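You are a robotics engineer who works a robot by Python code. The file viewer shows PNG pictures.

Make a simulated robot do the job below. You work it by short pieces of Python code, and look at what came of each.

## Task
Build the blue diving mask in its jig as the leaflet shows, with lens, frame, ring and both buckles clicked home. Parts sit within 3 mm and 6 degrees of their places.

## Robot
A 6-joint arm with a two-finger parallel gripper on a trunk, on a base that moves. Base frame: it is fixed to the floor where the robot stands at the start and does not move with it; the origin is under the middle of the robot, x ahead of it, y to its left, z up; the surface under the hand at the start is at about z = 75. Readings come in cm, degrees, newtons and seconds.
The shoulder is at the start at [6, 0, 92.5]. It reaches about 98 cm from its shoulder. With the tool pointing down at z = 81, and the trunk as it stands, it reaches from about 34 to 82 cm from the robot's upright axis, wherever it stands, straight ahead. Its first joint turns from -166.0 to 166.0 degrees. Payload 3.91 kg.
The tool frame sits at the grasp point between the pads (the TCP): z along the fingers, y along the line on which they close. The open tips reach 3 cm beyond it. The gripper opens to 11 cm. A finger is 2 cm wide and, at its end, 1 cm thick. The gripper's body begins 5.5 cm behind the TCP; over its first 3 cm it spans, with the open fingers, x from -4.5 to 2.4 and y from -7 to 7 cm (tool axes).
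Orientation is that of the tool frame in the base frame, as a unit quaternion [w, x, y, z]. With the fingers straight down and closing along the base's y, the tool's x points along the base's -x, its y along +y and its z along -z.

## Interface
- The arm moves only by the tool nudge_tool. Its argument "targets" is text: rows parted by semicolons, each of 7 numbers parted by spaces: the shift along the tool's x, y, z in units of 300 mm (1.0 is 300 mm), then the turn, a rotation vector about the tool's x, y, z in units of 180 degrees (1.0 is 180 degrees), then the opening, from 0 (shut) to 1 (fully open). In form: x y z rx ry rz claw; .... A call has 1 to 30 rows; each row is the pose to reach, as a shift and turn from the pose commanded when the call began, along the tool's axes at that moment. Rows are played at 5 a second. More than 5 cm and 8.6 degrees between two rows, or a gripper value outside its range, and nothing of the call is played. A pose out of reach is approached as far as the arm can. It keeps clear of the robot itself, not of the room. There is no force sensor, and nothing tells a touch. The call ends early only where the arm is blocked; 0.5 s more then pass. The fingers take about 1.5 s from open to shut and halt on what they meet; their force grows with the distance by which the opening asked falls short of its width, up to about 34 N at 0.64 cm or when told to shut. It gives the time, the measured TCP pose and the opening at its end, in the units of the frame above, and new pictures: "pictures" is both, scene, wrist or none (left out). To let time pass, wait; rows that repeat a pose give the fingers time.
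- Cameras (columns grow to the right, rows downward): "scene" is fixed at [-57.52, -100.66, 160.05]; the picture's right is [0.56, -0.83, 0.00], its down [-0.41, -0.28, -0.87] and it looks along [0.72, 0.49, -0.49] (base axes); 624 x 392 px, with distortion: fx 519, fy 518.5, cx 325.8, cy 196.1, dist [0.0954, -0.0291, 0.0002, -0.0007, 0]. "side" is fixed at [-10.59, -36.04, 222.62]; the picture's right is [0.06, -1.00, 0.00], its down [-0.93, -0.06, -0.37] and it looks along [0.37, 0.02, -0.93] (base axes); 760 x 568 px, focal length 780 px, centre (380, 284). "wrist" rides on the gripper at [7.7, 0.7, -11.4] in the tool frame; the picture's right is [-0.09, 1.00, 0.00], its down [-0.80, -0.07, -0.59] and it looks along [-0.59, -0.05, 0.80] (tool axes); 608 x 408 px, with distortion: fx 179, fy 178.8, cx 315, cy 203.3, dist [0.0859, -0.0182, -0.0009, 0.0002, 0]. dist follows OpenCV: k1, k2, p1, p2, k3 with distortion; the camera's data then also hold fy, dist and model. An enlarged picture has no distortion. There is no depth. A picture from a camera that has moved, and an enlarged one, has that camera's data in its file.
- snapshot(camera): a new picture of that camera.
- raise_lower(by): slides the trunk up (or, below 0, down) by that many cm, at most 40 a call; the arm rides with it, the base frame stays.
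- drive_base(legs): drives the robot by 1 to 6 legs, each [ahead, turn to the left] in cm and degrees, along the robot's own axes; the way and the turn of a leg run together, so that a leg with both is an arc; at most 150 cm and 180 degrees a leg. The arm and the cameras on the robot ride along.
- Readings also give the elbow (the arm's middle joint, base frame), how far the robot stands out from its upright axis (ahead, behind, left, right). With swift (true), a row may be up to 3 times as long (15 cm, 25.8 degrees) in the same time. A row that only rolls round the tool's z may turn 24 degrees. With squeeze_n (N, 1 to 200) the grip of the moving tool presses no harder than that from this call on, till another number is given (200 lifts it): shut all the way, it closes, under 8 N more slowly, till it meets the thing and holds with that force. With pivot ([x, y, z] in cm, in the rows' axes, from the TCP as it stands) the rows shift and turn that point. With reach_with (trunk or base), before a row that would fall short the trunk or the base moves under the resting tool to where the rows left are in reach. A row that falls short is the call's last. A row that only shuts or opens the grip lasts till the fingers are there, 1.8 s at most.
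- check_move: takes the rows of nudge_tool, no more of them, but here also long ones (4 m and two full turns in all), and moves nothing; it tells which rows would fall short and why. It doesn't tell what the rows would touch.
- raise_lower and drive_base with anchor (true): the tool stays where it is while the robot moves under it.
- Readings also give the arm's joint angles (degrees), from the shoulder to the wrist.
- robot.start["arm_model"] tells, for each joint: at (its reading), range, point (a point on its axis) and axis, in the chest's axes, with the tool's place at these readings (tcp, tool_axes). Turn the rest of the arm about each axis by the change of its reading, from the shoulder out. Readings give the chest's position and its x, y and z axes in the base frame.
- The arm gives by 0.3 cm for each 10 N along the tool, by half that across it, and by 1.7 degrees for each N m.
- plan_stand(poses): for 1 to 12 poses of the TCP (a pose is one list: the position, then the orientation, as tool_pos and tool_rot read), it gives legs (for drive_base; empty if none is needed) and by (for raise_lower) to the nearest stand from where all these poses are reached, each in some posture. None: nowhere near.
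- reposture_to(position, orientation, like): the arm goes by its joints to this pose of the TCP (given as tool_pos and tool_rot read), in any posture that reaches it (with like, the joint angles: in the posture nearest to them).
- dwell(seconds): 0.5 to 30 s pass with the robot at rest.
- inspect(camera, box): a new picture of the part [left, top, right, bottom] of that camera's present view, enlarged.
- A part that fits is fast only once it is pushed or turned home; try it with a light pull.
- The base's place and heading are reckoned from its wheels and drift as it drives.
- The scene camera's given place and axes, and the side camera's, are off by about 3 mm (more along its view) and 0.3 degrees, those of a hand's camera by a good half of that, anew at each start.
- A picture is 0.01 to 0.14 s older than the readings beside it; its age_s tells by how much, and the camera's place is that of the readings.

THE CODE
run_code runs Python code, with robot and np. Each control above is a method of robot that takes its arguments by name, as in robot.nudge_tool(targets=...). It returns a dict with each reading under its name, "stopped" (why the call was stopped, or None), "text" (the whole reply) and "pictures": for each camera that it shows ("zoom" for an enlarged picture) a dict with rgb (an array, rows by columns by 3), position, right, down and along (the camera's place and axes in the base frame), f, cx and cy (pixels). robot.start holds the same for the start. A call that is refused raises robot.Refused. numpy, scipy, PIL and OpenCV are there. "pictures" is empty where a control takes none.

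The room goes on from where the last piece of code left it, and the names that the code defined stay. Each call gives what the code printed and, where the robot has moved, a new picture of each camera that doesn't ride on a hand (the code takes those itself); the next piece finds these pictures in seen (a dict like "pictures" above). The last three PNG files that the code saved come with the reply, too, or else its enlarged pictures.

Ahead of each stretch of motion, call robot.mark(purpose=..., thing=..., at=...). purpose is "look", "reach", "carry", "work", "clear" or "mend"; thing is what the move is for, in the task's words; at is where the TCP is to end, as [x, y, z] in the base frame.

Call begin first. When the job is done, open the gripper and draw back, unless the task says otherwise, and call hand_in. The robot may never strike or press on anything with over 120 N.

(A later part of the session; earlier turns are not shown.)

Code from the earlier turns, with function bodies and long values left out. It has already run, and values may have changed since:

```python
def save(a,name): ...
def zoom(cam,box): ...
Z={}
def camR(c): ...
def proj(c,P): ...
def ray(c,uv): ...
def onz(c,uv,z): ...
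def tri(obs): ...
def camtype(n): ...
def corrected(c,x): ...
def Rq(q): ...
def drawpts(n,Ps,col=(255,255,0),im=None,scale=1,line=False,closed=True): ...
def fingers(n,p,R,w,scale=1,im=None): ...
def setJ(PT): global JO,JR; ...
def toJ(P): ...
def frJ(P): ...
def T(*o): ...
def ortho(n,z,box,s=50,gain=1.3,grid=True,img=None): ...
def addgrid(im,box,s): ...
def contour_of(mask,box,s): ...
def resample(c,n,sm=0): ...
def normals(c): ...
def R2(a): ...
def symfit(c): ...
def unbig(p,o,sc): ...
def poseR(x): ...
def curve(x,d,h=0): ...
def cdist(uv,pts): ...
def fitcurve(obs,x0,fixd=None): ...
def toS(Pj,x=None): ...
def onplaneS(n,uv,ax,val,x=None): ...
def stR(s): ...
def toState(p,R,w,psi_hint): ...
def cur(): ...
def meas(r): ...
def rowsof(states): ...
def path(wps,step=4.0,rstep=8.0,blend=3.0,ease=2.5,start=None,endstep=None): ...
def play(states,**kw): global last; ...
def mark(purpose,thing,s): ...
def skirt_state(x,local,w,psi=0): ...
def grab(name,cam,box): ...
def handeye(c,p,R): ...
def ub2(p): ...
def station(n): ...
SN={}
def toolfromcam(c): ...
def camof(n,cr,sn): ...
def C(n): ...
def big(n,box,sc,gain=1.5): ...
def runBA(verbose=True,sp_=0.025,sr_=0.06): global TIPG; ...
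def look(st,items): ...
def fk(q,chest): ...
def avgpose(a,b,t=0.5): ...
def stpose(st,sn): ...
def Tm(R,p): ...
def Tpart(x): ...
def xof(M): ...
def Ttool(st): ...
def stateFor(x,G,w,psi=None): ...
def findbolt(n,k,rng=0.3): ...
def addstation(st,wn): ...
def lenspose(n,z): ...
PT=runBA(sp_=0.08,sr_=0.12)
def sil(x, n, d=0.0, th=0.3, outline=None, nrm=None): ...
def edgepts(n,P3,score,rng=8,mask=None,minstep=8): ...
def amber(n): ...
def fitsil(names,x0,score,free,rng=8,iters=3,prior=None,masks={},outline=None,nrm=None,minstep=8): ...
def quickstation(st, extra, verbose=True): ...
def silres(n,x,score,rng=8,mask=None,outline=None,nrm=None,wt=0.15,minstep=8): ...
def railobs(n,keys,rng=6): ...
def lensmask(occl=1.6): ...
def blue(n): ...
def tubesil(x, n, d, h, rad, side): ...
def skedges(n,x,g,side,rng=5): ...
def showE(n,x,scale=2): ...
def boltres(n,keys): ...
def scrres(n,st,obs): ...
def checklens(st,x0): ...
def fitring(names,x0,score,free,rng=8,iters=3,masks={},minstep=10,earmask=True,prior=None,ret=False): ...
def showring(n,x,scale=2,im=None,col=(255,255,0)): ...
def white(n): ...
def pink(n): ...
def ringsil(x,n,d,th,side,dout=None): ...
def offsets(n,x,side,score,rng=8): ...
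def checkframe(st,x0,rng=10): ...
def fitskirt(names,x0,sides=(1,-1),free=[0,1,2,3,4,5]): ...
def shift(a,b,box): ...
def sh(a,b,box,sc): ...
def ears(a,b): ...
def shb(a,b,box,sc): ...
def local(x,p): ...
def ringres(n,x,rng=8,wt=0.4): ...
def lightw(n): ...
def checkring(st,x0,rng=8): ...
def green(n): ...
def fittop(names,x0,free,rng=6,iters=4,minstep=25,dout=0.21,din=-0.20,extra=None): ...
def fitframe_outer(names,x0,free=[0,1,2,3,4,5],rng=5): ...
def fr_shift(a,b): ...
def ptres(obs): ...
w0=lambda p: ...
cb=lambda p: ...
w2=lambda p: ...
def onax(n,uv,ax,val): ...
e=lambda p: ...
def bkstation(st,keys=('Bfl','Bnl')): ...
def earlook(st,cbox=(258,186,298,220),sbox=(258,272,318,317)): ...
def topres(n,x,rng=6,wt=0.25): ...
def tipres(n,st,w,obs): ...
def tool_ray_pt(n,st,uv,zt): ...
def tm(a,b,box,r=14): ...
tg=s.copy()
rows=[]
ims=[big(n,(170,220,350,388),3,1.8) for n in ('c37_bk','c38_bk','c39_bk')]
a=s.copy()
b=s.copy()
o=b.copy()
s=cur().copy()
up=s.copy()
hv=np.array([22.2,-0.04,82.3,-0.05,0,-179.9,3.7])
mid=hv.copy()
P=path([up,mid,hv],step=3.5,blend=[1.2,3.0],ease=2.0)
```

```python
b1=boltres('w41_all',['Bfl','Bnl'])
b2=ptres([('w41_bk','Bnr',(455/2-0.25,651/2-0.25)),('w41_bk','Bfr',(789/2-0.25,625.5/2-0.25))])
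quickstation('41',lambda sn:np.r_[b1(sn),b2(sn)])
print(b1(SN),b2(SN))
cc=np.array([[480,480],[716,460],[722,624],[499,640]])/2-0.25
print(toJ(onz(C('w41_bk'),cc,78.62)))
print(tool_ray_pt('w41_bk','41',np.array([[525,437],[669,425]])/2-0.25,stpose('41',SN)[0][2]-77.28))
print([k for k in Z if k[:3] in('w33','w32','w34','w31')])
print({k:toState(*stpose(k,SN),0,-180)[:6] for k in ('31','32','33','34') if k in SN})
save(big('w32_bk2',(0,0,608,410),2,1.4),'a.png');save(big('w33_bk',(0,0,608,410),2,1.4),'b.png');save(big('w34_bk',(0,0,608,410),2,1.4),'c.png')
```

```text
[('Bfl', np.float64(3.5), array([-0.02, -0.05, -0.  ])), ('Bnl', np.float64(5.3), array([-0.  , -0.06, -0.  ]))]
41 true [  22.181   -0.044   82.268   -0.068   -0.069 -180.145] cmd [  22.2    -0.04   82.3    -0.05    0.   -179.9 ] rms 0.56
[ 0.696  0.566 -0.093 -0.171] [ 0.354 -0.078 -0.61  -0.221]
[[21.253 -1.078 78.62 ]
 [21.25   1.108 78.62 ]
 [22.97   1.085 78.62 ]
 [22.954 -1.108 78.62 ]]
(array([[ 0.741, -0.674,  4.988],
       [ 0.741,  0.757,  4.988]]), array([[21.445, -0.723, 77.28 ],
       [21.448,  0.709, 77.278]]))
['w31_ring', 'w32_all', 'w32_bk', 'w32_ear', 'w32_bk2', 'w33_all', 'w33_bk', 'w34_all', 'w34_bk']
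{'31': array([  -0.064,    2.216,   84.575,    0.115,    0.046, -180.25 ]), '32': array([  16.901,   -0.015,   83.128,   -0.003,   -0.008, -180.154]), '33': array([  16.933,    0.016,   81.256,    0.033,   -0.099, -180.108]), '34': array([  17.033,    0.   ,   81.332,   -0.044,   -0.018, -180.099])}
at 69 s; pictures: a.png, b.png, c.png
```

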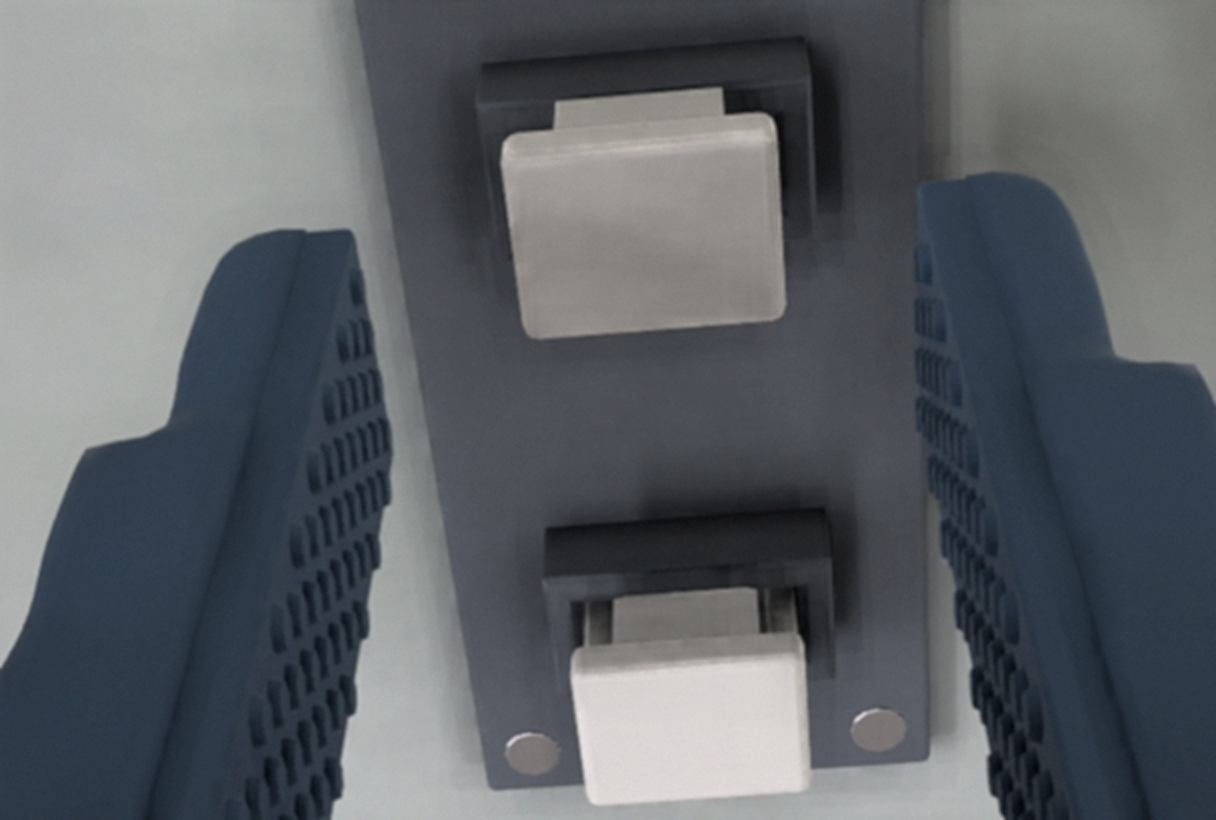

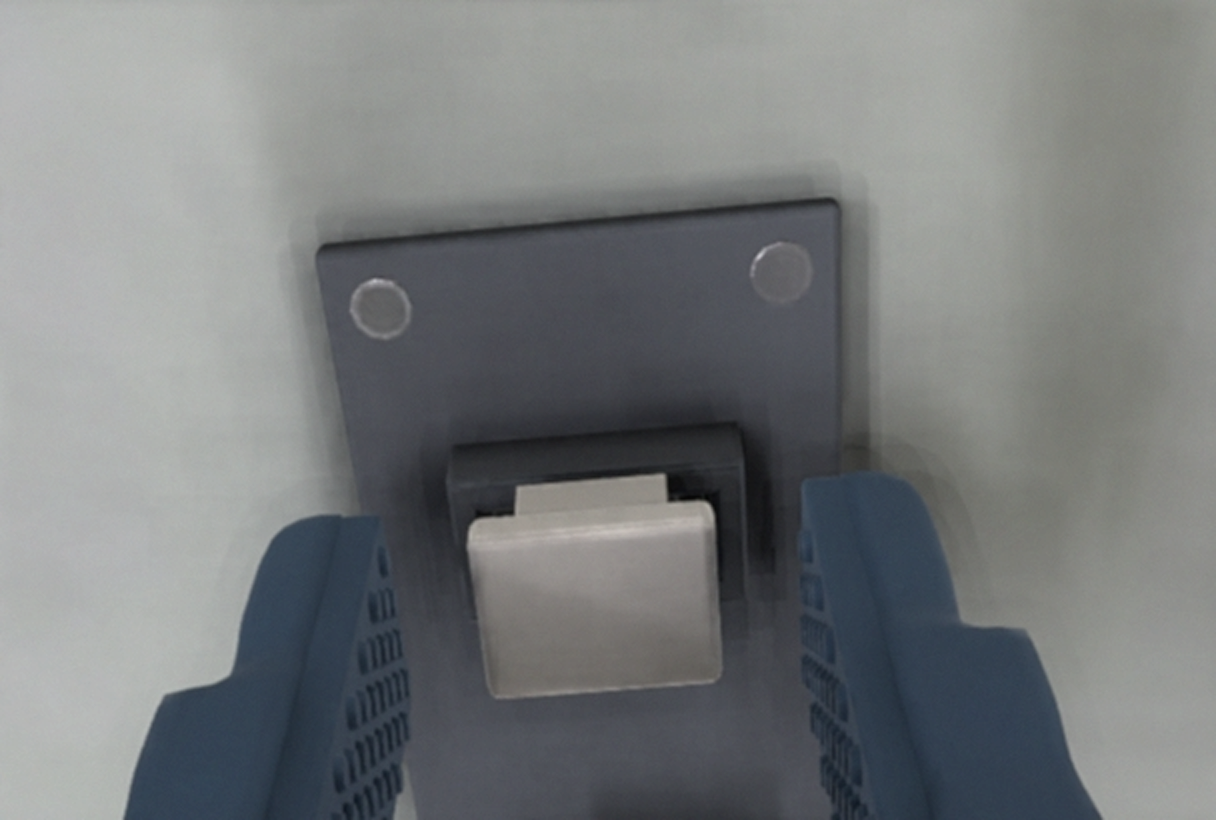

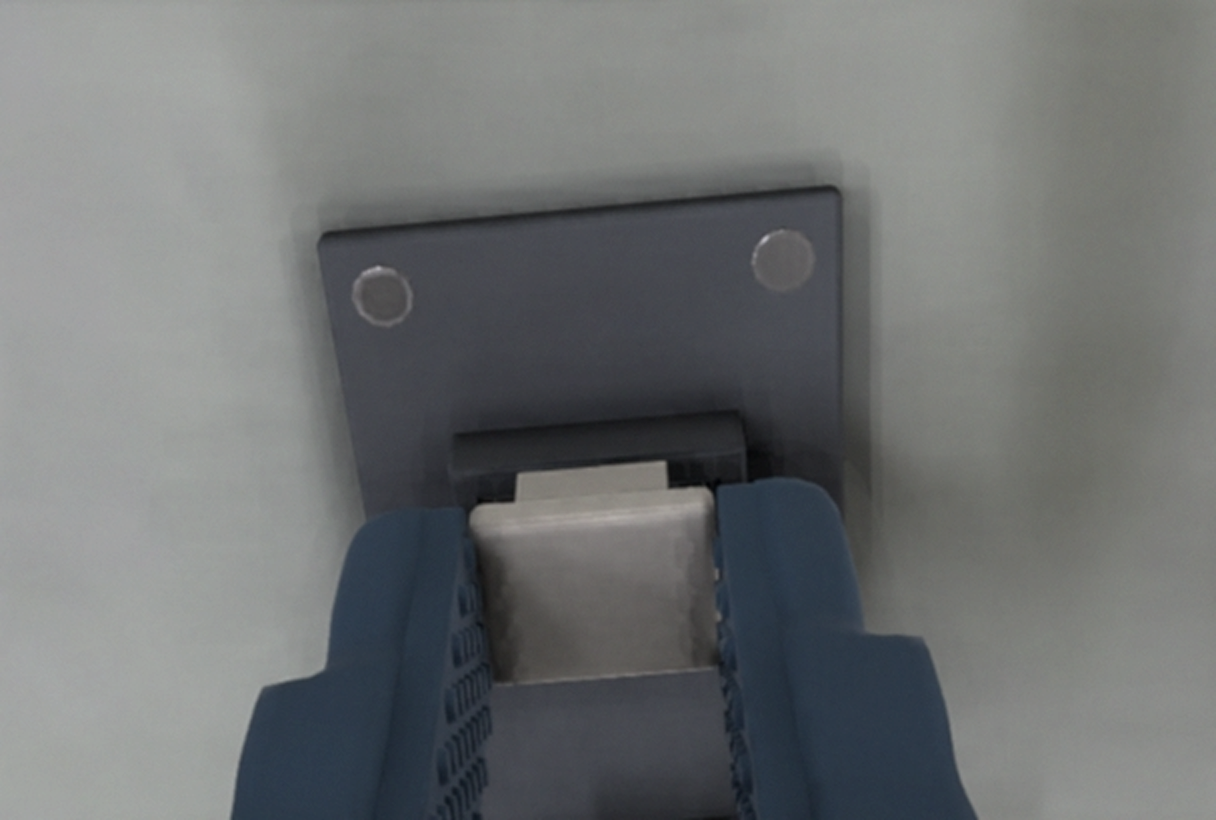

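```python
g=np.array([22.21,-0.01,81.33,-0.03,0.0,-179.85,3.2])
mark('reach','buckle',g)
m=(cur()+g)/2; m[2]=81.65
c_=g.copy(); c_[6]=0
play([m,g,c_],squeeze_n=22)
look(42,[('all','wrist',[170,0,470,230]),('bk','wrist',[262,115,372,200]),('bk','scene',[268,212,320,255])])
addstation('42','w42_all')
save(big('w42_bk',(0,0,608,410),2,1.4),'a.png');save(big('c42_bk',(0,0,624,388),2,1.6),'b.png');save(big('w42_all',(0,0,608,410),2,1.3),'c.png')
```

```text
t 70.8 rows 3 stopped None 
 cmd [  22.21   -0.01   81.33   -0.03    0.   -179.85    0.  ] 
 got [  22.196   -0.061   81.11    -0.067   -0.093 -179.861    2.09 ] [40.6, 18.8, 0.0, 124.5, -0.3, 36.7, 68.0] [-0.11, 0.06, 92.43]
at 71 s; pictures: scene, side, a.png, b.png, c.png
```

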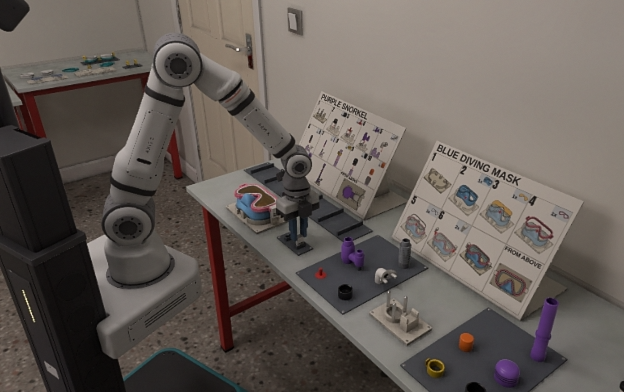

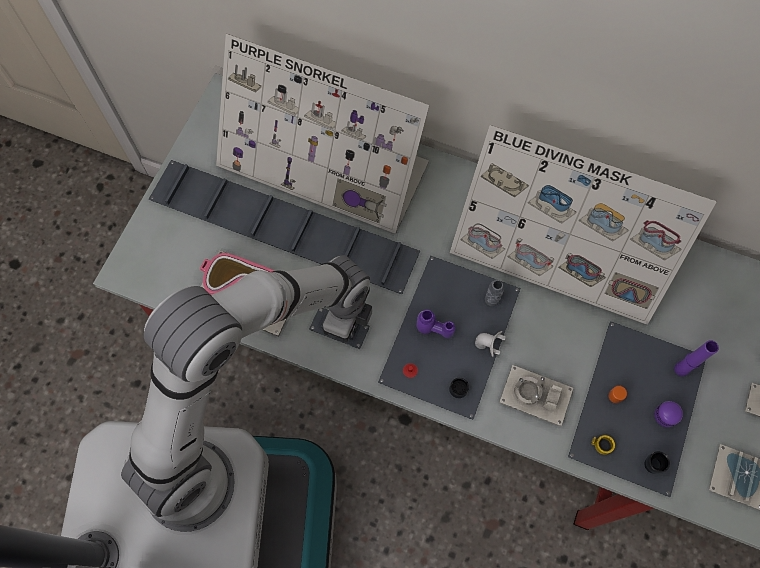

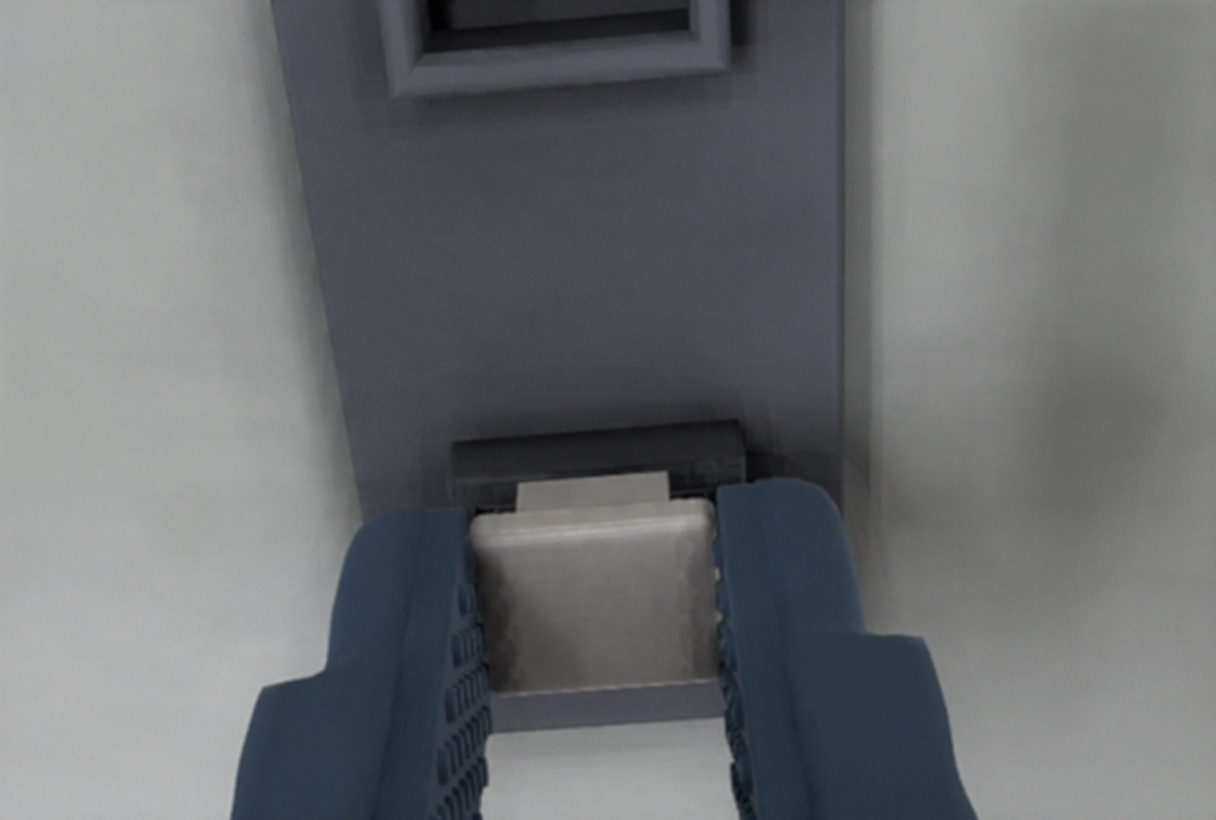

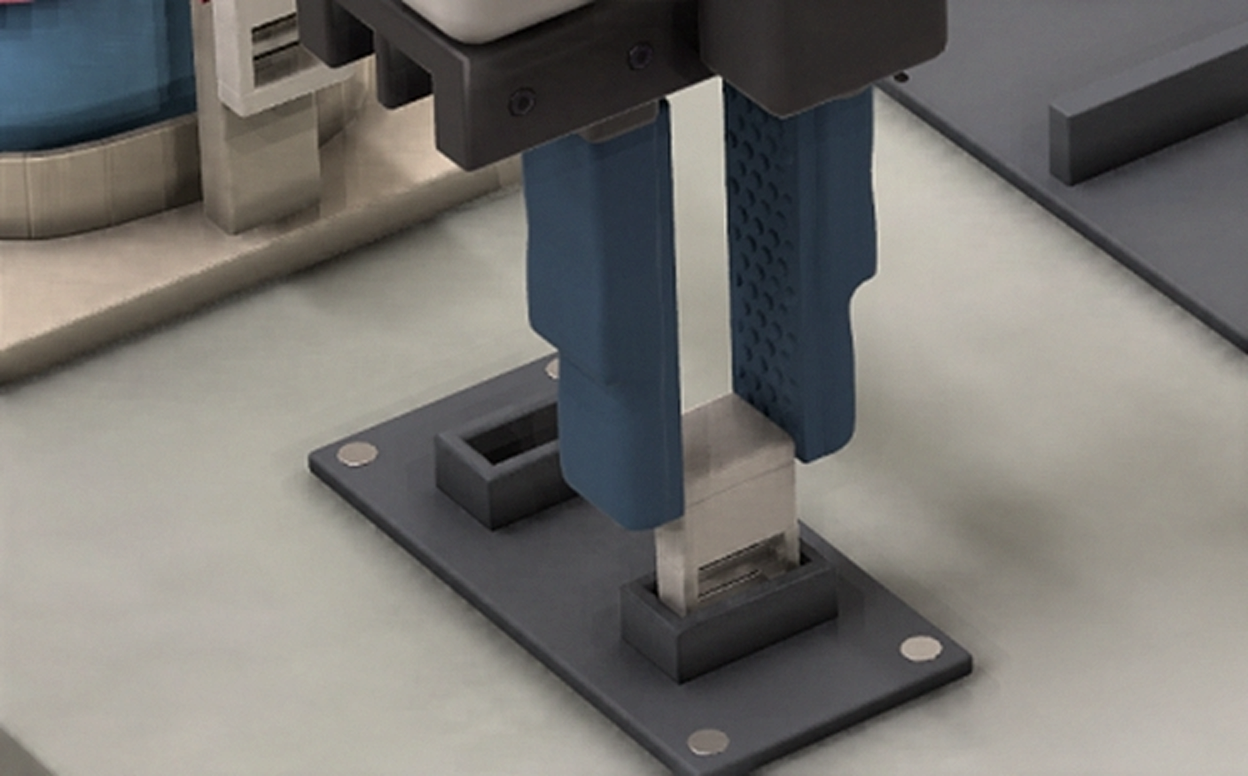

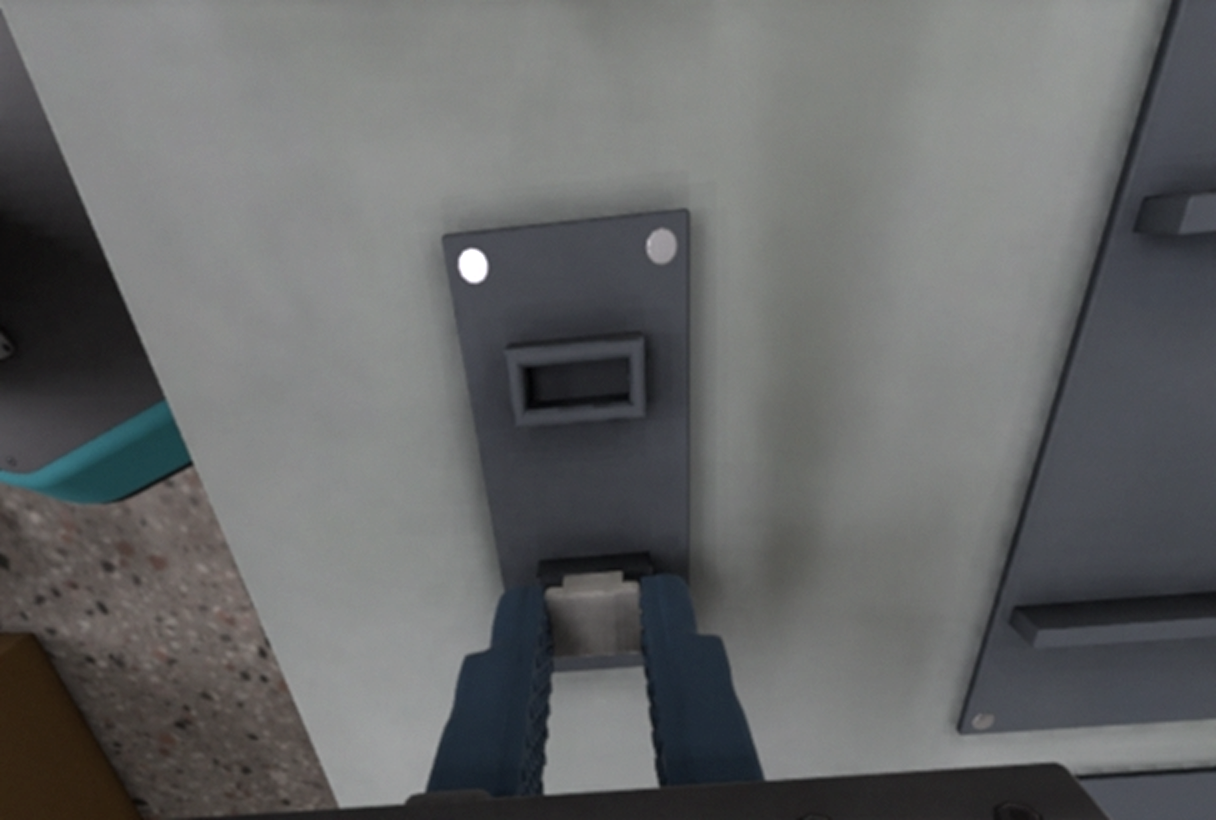

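```python
b1=boltres('w42_all',['Bfl','Bnl'])
# holder base corners from st41 -> st42
hb=onz(C('w41_bk'),np.array([[465,402],[737,379]])/2-0.25,75.4); print(toJ(hb))
PT['H1'],PT['H2']=hb
b2=ptres([('w42_bk','H1',(452/2-0.25,442/2-0.25)),('w42_bk','H2',(738/2-0.25,419/2-0.25))])
quickstation('42',lambda sn:np.r_[b1(sn),b2(sn)])
print(b1(SN),b2(SN))
cc=np.array([[469,535],[715,514],[719,680],[492,693]])/2-0.25
print(toJ(onz(C('w42_bk'),cc,78.62)))
print('tongue 2',tool_ray_pt('w42_bk','42',np.array([[517,483],[668,471]])/2-0.25,stpose('42',SN)[0][2]-77.28))
print('tongue 1',tool_ray_pt('w34_bk','34',np.array([[517,473],[666,461]])/2-0.25,stpose('34',SN)[0][2]-77.28))
print(tm('c41_bk','c42_bk',(340,240,392,290)))
look(42,[('le','scene',[228,175,262,200]),('le','side',[190,245,240,290])])
save(big('c42_le',(0,0,624,388),2,1.4),'a.png');save(big('s42_le',(0,0,760,568),1,1.4),'b.png');save(big('c41_m',(0,0,624,388),2,1.4),'c.png')
print(Z['c42_le']['rgb'].shape,Z['s42_le']['rgb'].shape)
```

```text
[('Bfl', np.float64(3.6), array([-0.04, -0.12, -0.  ])), ('Bnl', np.float64(5.5), array([-0.02, -0.09, -0.  ]))]
[[21.789 -1.48  75.4  ]
 [21.794  1.489 75.4  ]]
42 true [  22.178    0.023   81.199   -0.077   -0.137 -179.869] cmd [  22.21   -0.01   81.33   -0.03    0.   -179.85] rms 0.55
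[ 0.401  0.229 -0.603 -0.675] [ 0.737 -0.154 -0.469  0.439]
[[21.28  -1.06  78.62 ]
 [21.261  1.101 78.62 ]
 [22.948  1.066 78.62 ]
 [22.91  -1.051 78.62 ]]
tongue 2 (array([[ 0.747, -0.717,  3.919],
       [ 0.743,  0.71 ,  3.919]]), array([[21.442, -0.701, 77.279],
       [21.442,  0.726, 77.277]]))
tongue 1 (array([[ 0.788, -0.717,  4.052],
       [ 0.786,  0.698,  4.052]]), array([[16.245, -0.718, 77.28 ],
       [16.25 ,  0.697, 77.279]]))
[ 2.16 -0.99  0.97]
(388, 624, 3) (568, 760, 3)
at 71 s; pictures: a.png, b.png, c.png
```

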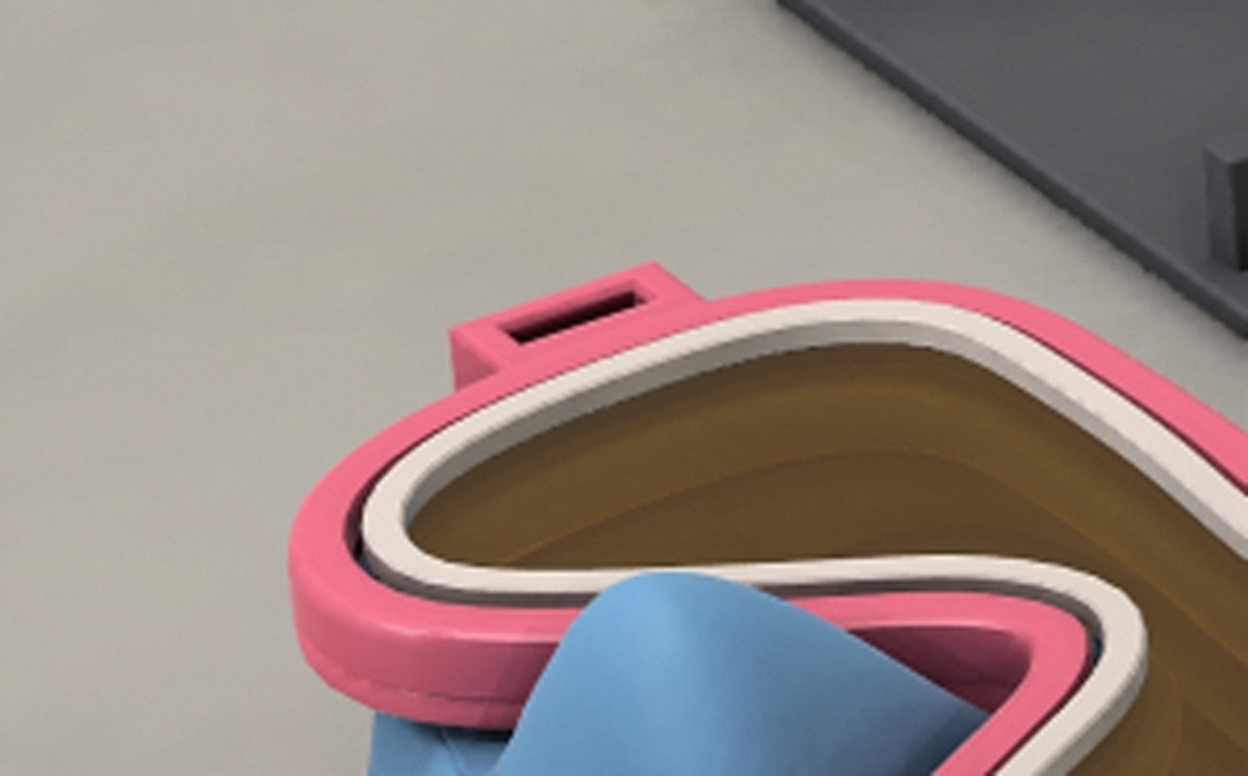

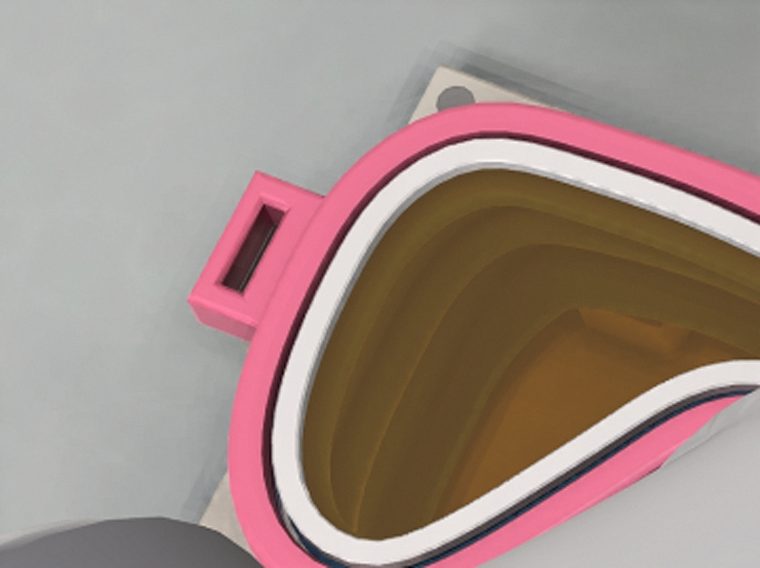

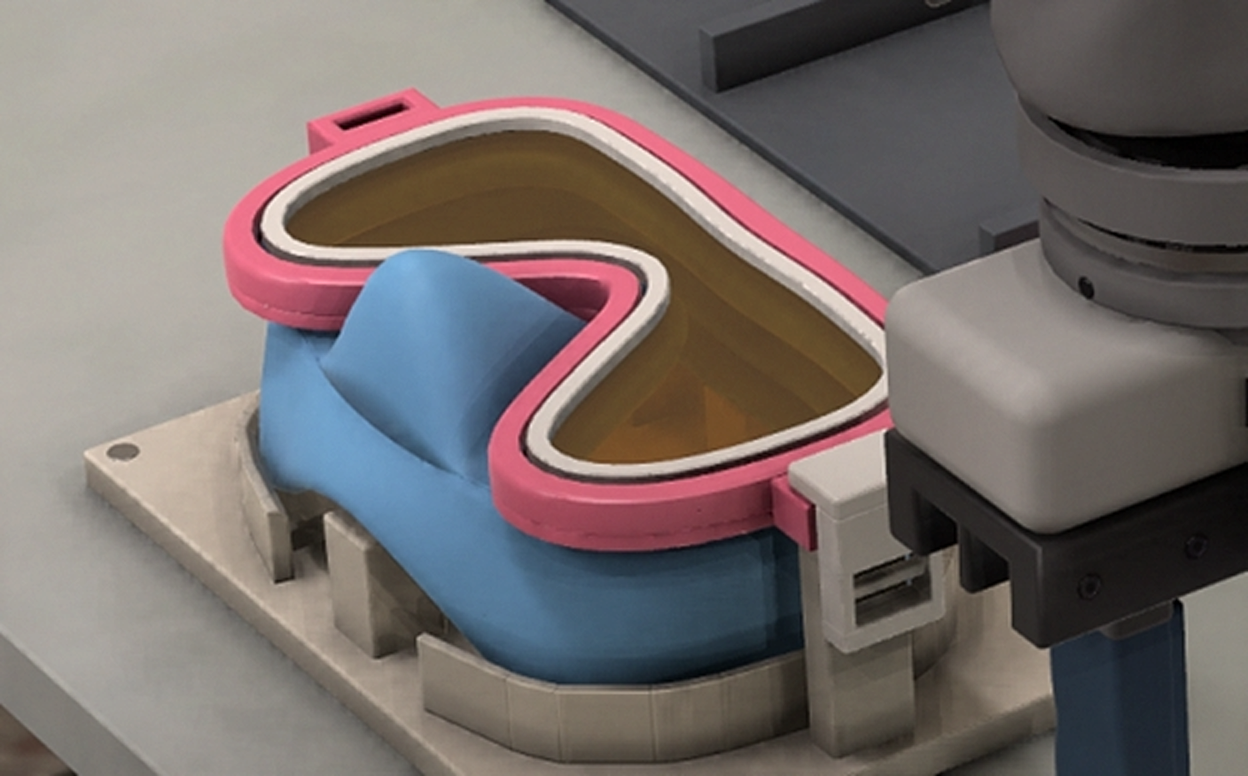

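```python
save(big('s42_le',(170,150,350,350),5,1.4),'a.png');save(big('c42_le',(205,115,375,205),7,1.4),'b.png')
sp=np.array([[261,204],[285,211],[243,294],[218,285],[257,171],[187,298]],float)
cp=np.array([[640,281],[661,299],[521,347],[494,326],[656,262],[448,332]])/2-0.25
def tri2(c1,u1,c2,u2):
    out=[]
    for d1,d2 in zip(ray(c1,u1),ray(c2,u2)):
        A=np.zeros((3,3));b=np.zeros(3)
        for c,d in((c1,d1),(c2,d2)):
            d=d/np.linalg.norm(d);M=np.eye(3)-np.outer(d,d);A+=M;b+=M@np.array(c['position'])
        out.append(np.linalg.solve(A,b))
    return np.array(out)
print(toJ(tri2(C('s42_le'),sp,C('c42_le'),cp)))
print(toJ(onz(C('s42_le'),sp,81.42)))
print(toJ(onz(C('c42_le'),cp,81.42)))
hv=np.array([-9.5,0.35,86.0,0,0,0,0])
s=cur().copy(); s[6]=0
w1=s.copy(); w1[2]=84.0
w2=np.array([17.5,0.2,91.0,0,0,-155,0]); w3=np.array([-6.0,0.4,91.3,0,0,-30,0]); w4=np.array([-10.2,0.35,89.0,0,0,-5,0])
P=path([w1,w2,w3,w4,hv],step=3.5,rstep=8,blend=[1.0,4,3,1.5],ease=2.0,start=s)
print(len(P)); print(P.round(2))
print(robot.check_move(targets=rowsof(P[:30]))['text'])
```

```text
[[-8.824  1.099 81.448]
 [-8.448  1.138 81.391]
 [-8.451 -0.419 81.367]
 [-8.853 -0.474 81.46 ]
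 [-9.18   1.547 81.383]
 [-9.251 -0.803 81.325]]
[[-8.855  1.052 81.42 ]
 [-8.453  1.085 81.42 ]
 [-8.427 -0.423 81.42 ]
 [-8.857 -0.432 81.42 ]
 [-9.166  1.534 81.42 ]
 [-9.206 -0.81  81.42 ]]
[[-8.86   1.183 81.42 ]
 [-8.393  1.16  81.42 ]
 [-8.366 -0.475 81.42 ]
 [-8.924 -0.473 81.42 ]
 [-9.118  1.517 81.42 ]
 [-9.097 -0.906 81.42 ]]
26
[[  22.21   -0.01   82.18   -0.03    0.   -179.85    0.  ]
 [  21.78    0.01   84.63   -0.03    0.   -177.56    0.  ]
 [  20.3     0.08   86.83   -0.02    0.   -169.79    0.  ]
 [  18.83    0.14   88.81   -0.01    0.   -162.01    0.  ]
 [  17.36    0.18   90.01   -0.      0.   -154.24    0.  ]
 [  15.9     0.21   90.68   -0.      0.   -146.47    0.  ]
 [  14.44    0.22   90.99   -0.      0.   -138.7     0.  ]
 [  12.98    0.24   91.06    0.      0.   -130.93    0.  ]
 [  11.51    0.25   91.08    0.      0.   -123.16    0.  ]
 [  10.05    0.26   91.1     0.      0.   -115.39    0.  ]
 [   8.59    0.28   91.11    0.      0.   -107.62    0.  ]
 [   7.13    0.29   91.13    0.      0.    -99.85    0.  ]
 [   5.67    0.3    91.15    0.      0.    -92.08    0.  ]
 [   4.21    0.31   91.17    0.      0.    -84.31    0.  ]
 [   2.75    0.33   91.19    0.      0.    -76.53    0.  ]
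 [   1.29    0.34   91.21    0.      0.    -68.76    0.  ]
 [  -0.17    0.35   91.23    0.      0.    -60.99    0.  ]
 [  -1.63    0.36   91.24    0.      0.    -53.22    0.  ]
 [  -3.1     0.38   91.26    0.      0.    -45.45    0.  ]
 [  -4.54    0.38   91.2     0.      0.    -37.68    0.  ]
 [  -5.95    0.39   90.96    0.      0.    -29.91    0.  ]
 [  -7.31    0.38   90.53    0.      0.    -22.14    0.  ]
 [  -8.63    0.37   89.86    0.      0.    -14.37    0.  ]
 [  -9.76    0.35   88.87    0.      0.     -6.6     0.  ]
 [  -9.69    0.35   86.83    0.      0.     -1.38    0.  ]
 [  -9.5     0.35   86.      0.      0.      0.      0.  ]]
every row is in reach
at 71 s; pictures: scene, side, a.png, b.png
```

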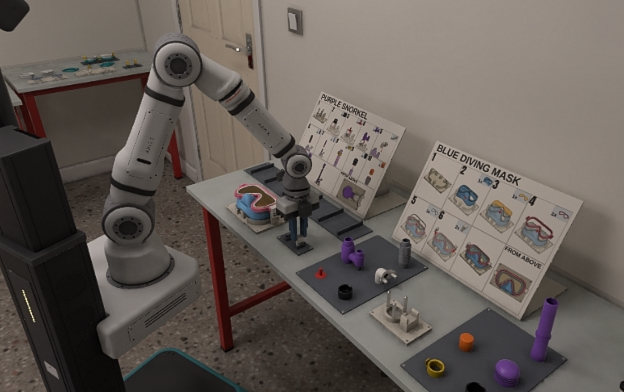

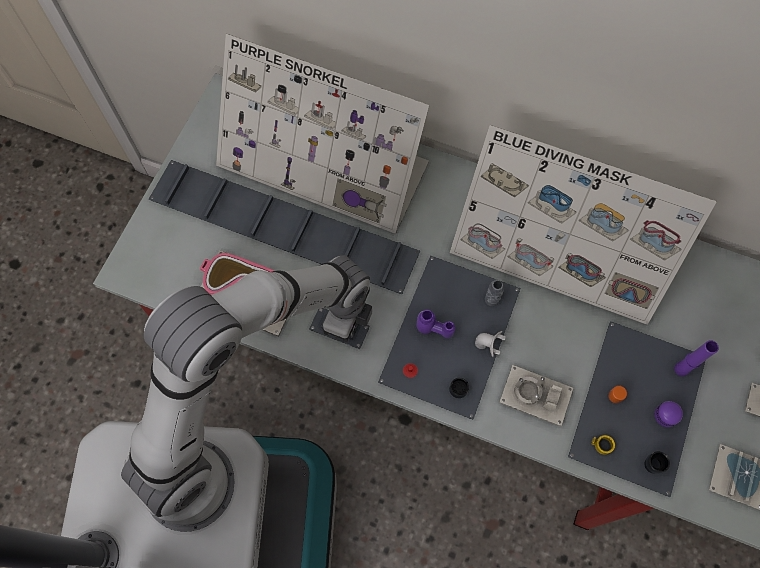

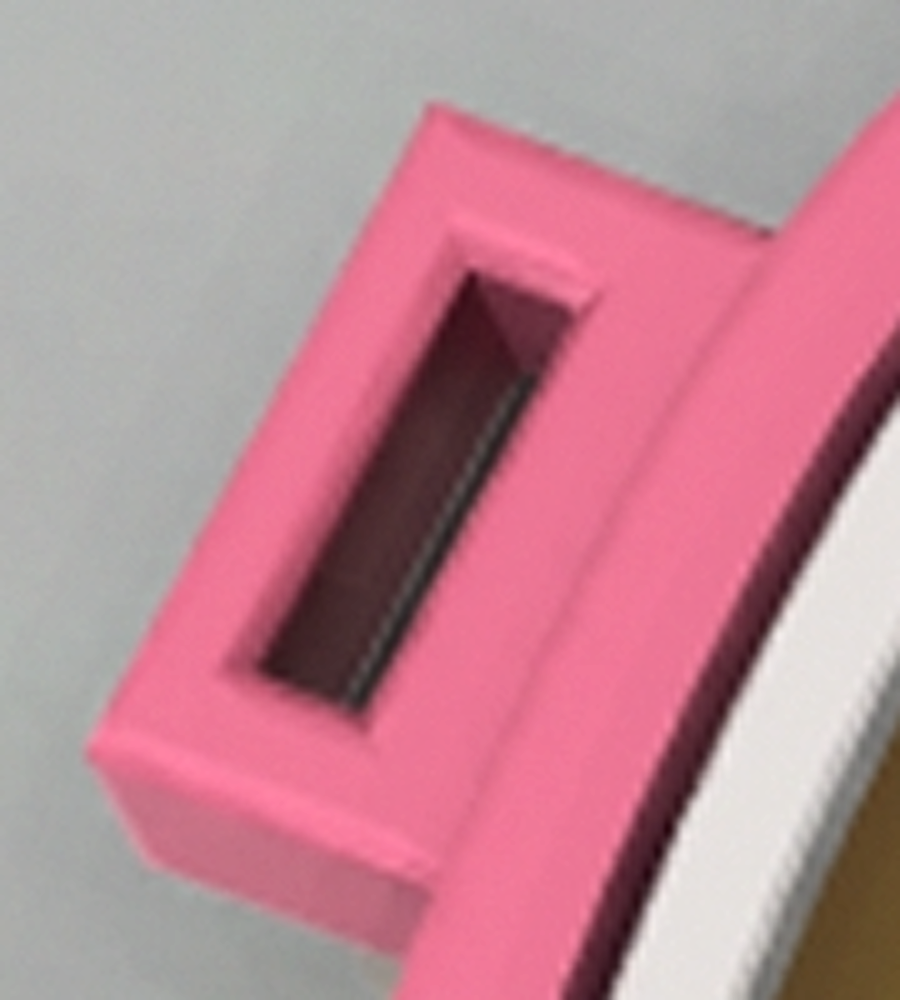

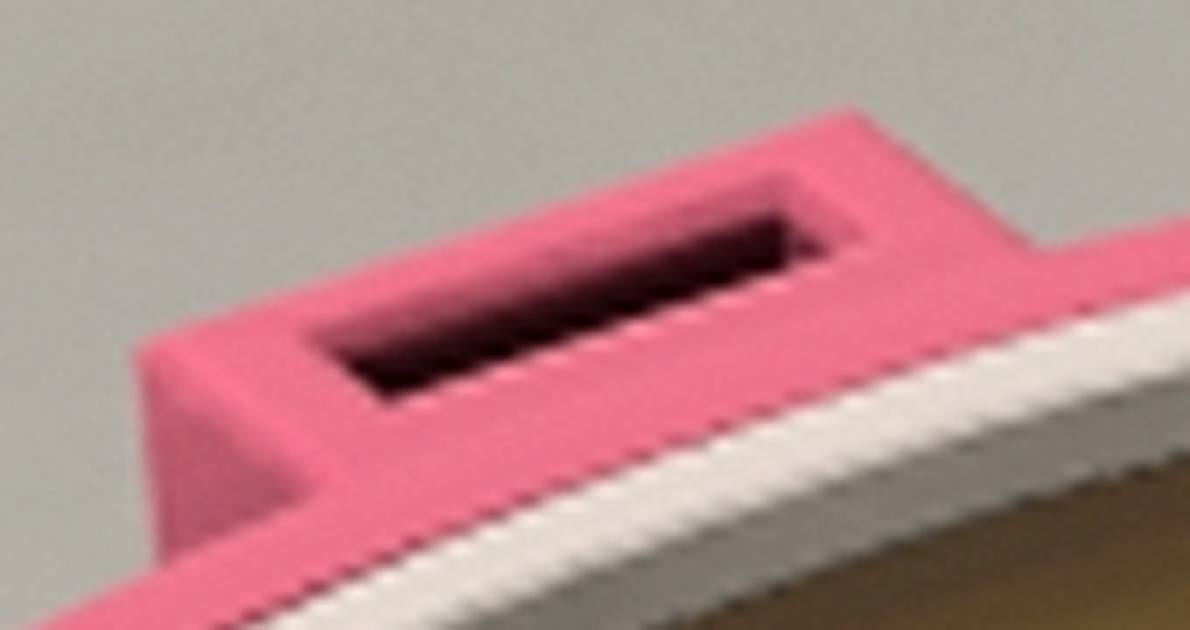

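```python
hv=np.array([-9.4,0.30,85.85,0,0,0,0])
s=cur().copy(); s[6]=0
w1=s.copy(); w1[2]=85.0
w2=np.array([17.5,0.2,91.0,0,0,-157,0]); w3=np.array([-6.0,0.35,91.0,0,0,-30,0]); w4=np.array([-10.1,0.3,88.8,0,0,-4,0])
P=path([w1,w2,w3,w4,hv],step=3.0,rstep=8.2,blend=[1.0,4,3,1.5],ease=2.5,start=s)
print(len(P)); print(P[[0,1,2,3,-5,-4,-3,-2,-1]].round(2))
mark('carry','buckle',hv)
play(P,squeeze_n=22)
def earlookL(st):
    look(st,[('all','wrist',[170,0,470,230]),('bk','wrist',[262,115,372,200]),('bk','scene',[228,175,262,200]),('bk','side',[190,245,240,290])])
    addstation(str(st),'w%d_all'%st)
    save(big('w%d_bk'%st,(0,0,608,410),2,1.4),'a.png');save(big('c%d_bk'%st,(0,0,624,388),2,1.6),'b.png');save(big('w%d_all'%st,(0,0,608,410),2,1.3),'c.png')
earlookL(43)
```

```text
26
[[  22.21   -0.01   81.93   -0.03    0.   -179.85    0.  ]
 [  22.21   -0.01   83.71   -0.03    0.   -179.85    0.  ]
 [  21.17    0.04   86.33   -0.02    0.   -174.8     0.  ]
 [  19.49    0.11   88.43   -0.01    0.   -166.66    0.  ]
 [  -7.55    0.33   90.15    0.      0.    -20.13    0.  ]
 [  -8.84    0.32   89.48    0.      0.    -11.99    0.  ]
 [  -9.81    0.3    88.17    0.      0.     -3.85    0.  ]
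 [  -9.54    0.3    86.43    0.      0.     -0.79    0.  ]
 [  -9.4     0.3    85.85    0.      0.      0.      0.  ]]
t 76.4 rows 26 stopped None 
 cmd [-9.4   0.3  85.85  0.    0.    0.    0.  ] 
 got [-9.37   0.348 85.88   0.186 -0.134 -0.18   2.09 ] [-3.8, 14.4, 0.0, 121.6, -0.1, 44.0, -67.5] [-0.11, 0.06, 92.44]
at 76 s; pictures: scene, side, a.png, b.png, c.png
```

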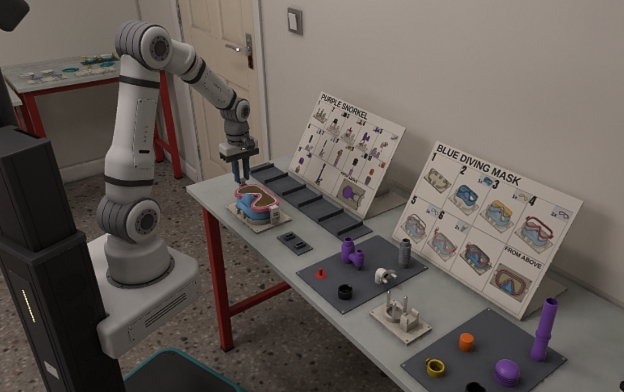

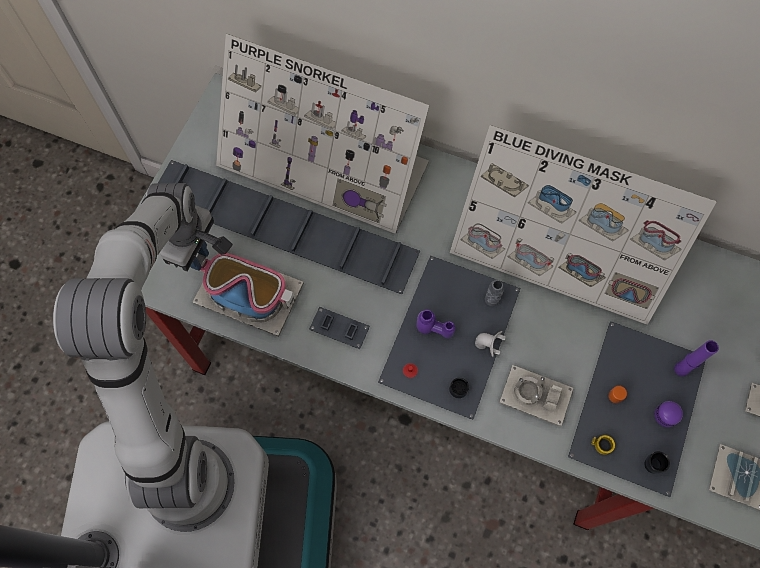

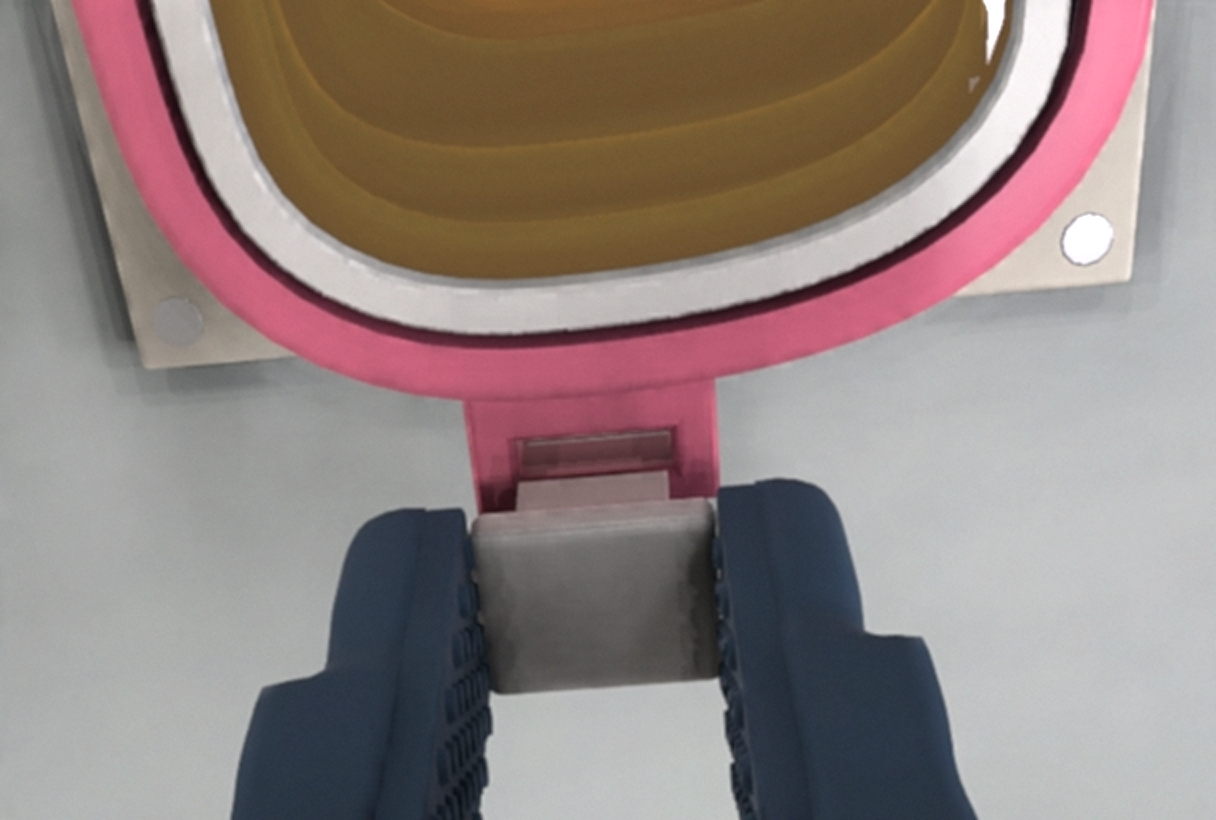

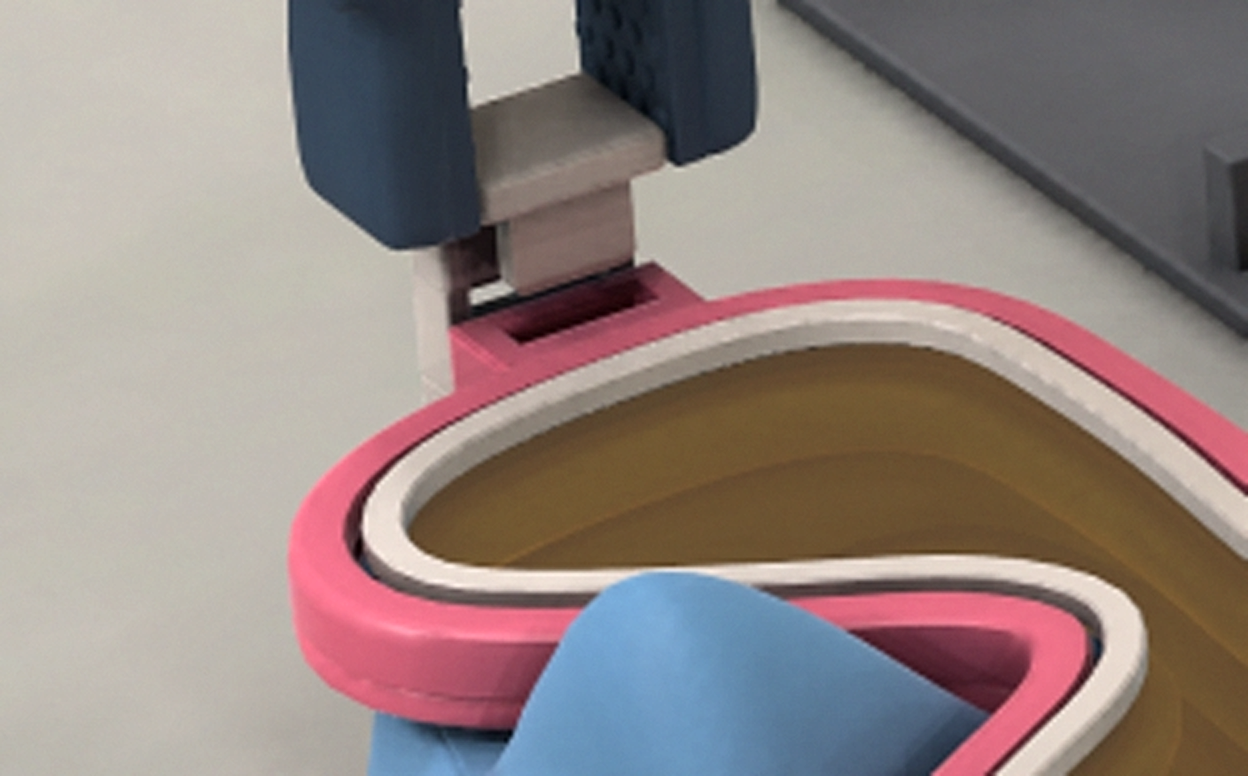

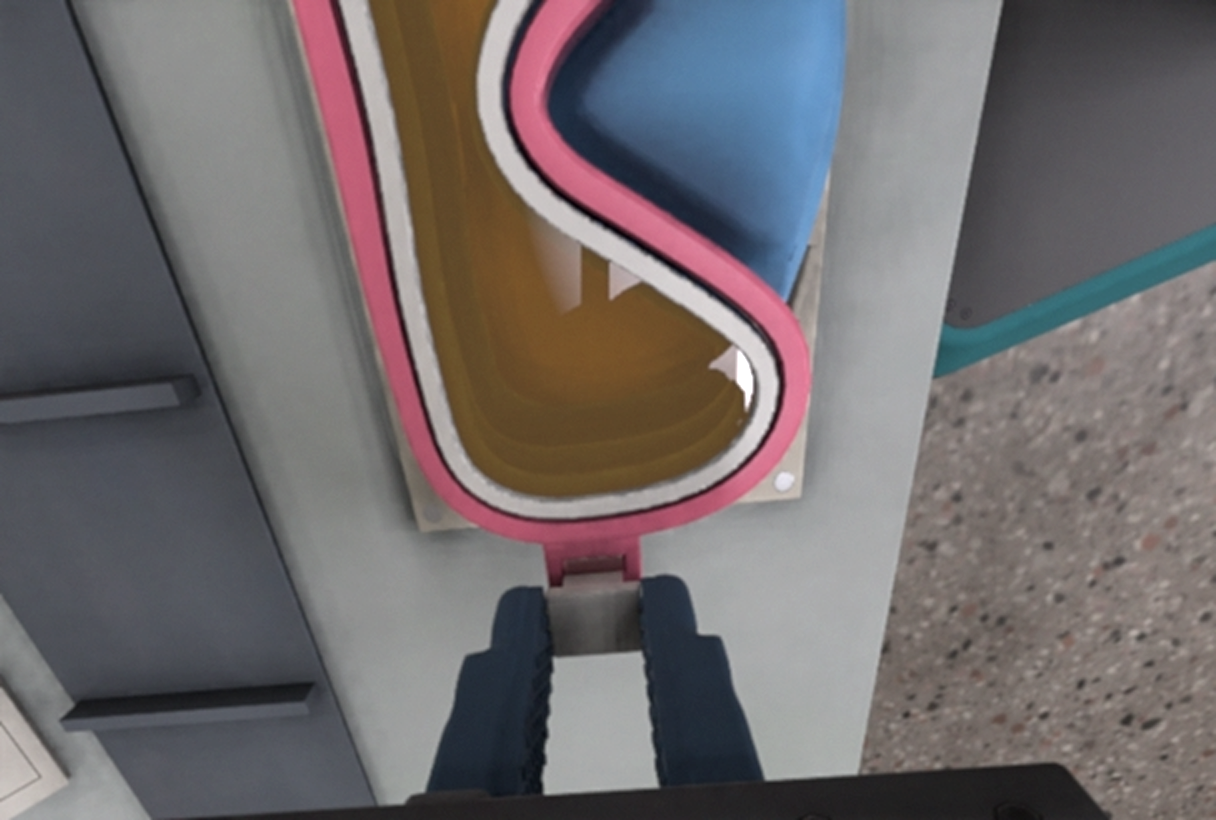

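```python
b2=ptres([('w43_bk','Jfl',(178.5/2-0.25,321/2-0.25)),('w43_bk','Jnl',(1087.5/2-0.25,239/2-0.25))])
quickstation('43',lambda sn:np.r_[b2(sn)])
print(b2(SN))
print('tongue',tool_ray_pt('w43_bk','43',np.array([[517,483],[668,471]])/2-0.25,3.92))
print('slot inner edge',toJ(onz(C('w43_bk'),np.array([[522,440],[672,429]])/2-0.25,81.38)))
print('slot outer edge',toJ(onz(C('w43_bk'),np.array([[524,476],[675,465]])/2-0.25,81.38)))
print('ear sides',toJ(onz(C('w43_bk'),np.array([[465,405],[477,505],[716,383],[719,490]])/2-0.25,81.38)))
# scene: tongue bottom inner corners
tq=tool_ray_pt('w43_bk','43',np.array([[517,483],[668,471]])/2-0.25,3.92)[1]
print(proj(C('c43_bk'),frJ(tq))*2+0.5)
print(toJ(tri2(C('w43_bk'),np.array([[517,483],[668,471]])/2-0.25,C('c43_bk'),np.array([[636,251],[517,293]])/2-0.25)))
save(big('w43_bk',(220,185,380,275),8,1.6),'a.png');save(big('c43_bk',(195,70,365,205),7,1.8),'b.png');save(big('s43_bk',(0,0,760,568),1,1.5),'c.png')
```

```text
43 true [-9.395  0.386 85.832  0.084 -0.039 -0.165] cmd [-9.4   0.3  85.85 -0.    0.    0.  ] rms 0.18
[ 0.044  0.054 -0.096 -0.022]
tongue (array([[ 0.746, -0.717,  3.92 ],
       [ 0.743,  0.71 ,  3.92 ]]), array([[-8.644,  1.107, 81.913],
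       [-8.652, -0.32 , 81.911]]))
slot inner edge [[-8.449  1.055 81.38 ]
 [-8.467 -0.388 81.38 ]]
slot outer edge [[-8.82   1.078 81.38 ]
 [-8.838 -0.394 81.38 ]]
ear sides [[-8.05   1.554 81.38 ]
 [-9.084  1.573 81.38 ]
 [-8.046 -0.83  81.38 ]
 [-9.138 -0.807 81.38 ]]
[[640.306 248.525]
 [516.532 289.216]]
[[-8.675  1.094 81.874]
 [-8.671 -0.315 81.859]]
at 76 s; pictures: a.png, b.png, c.png
```

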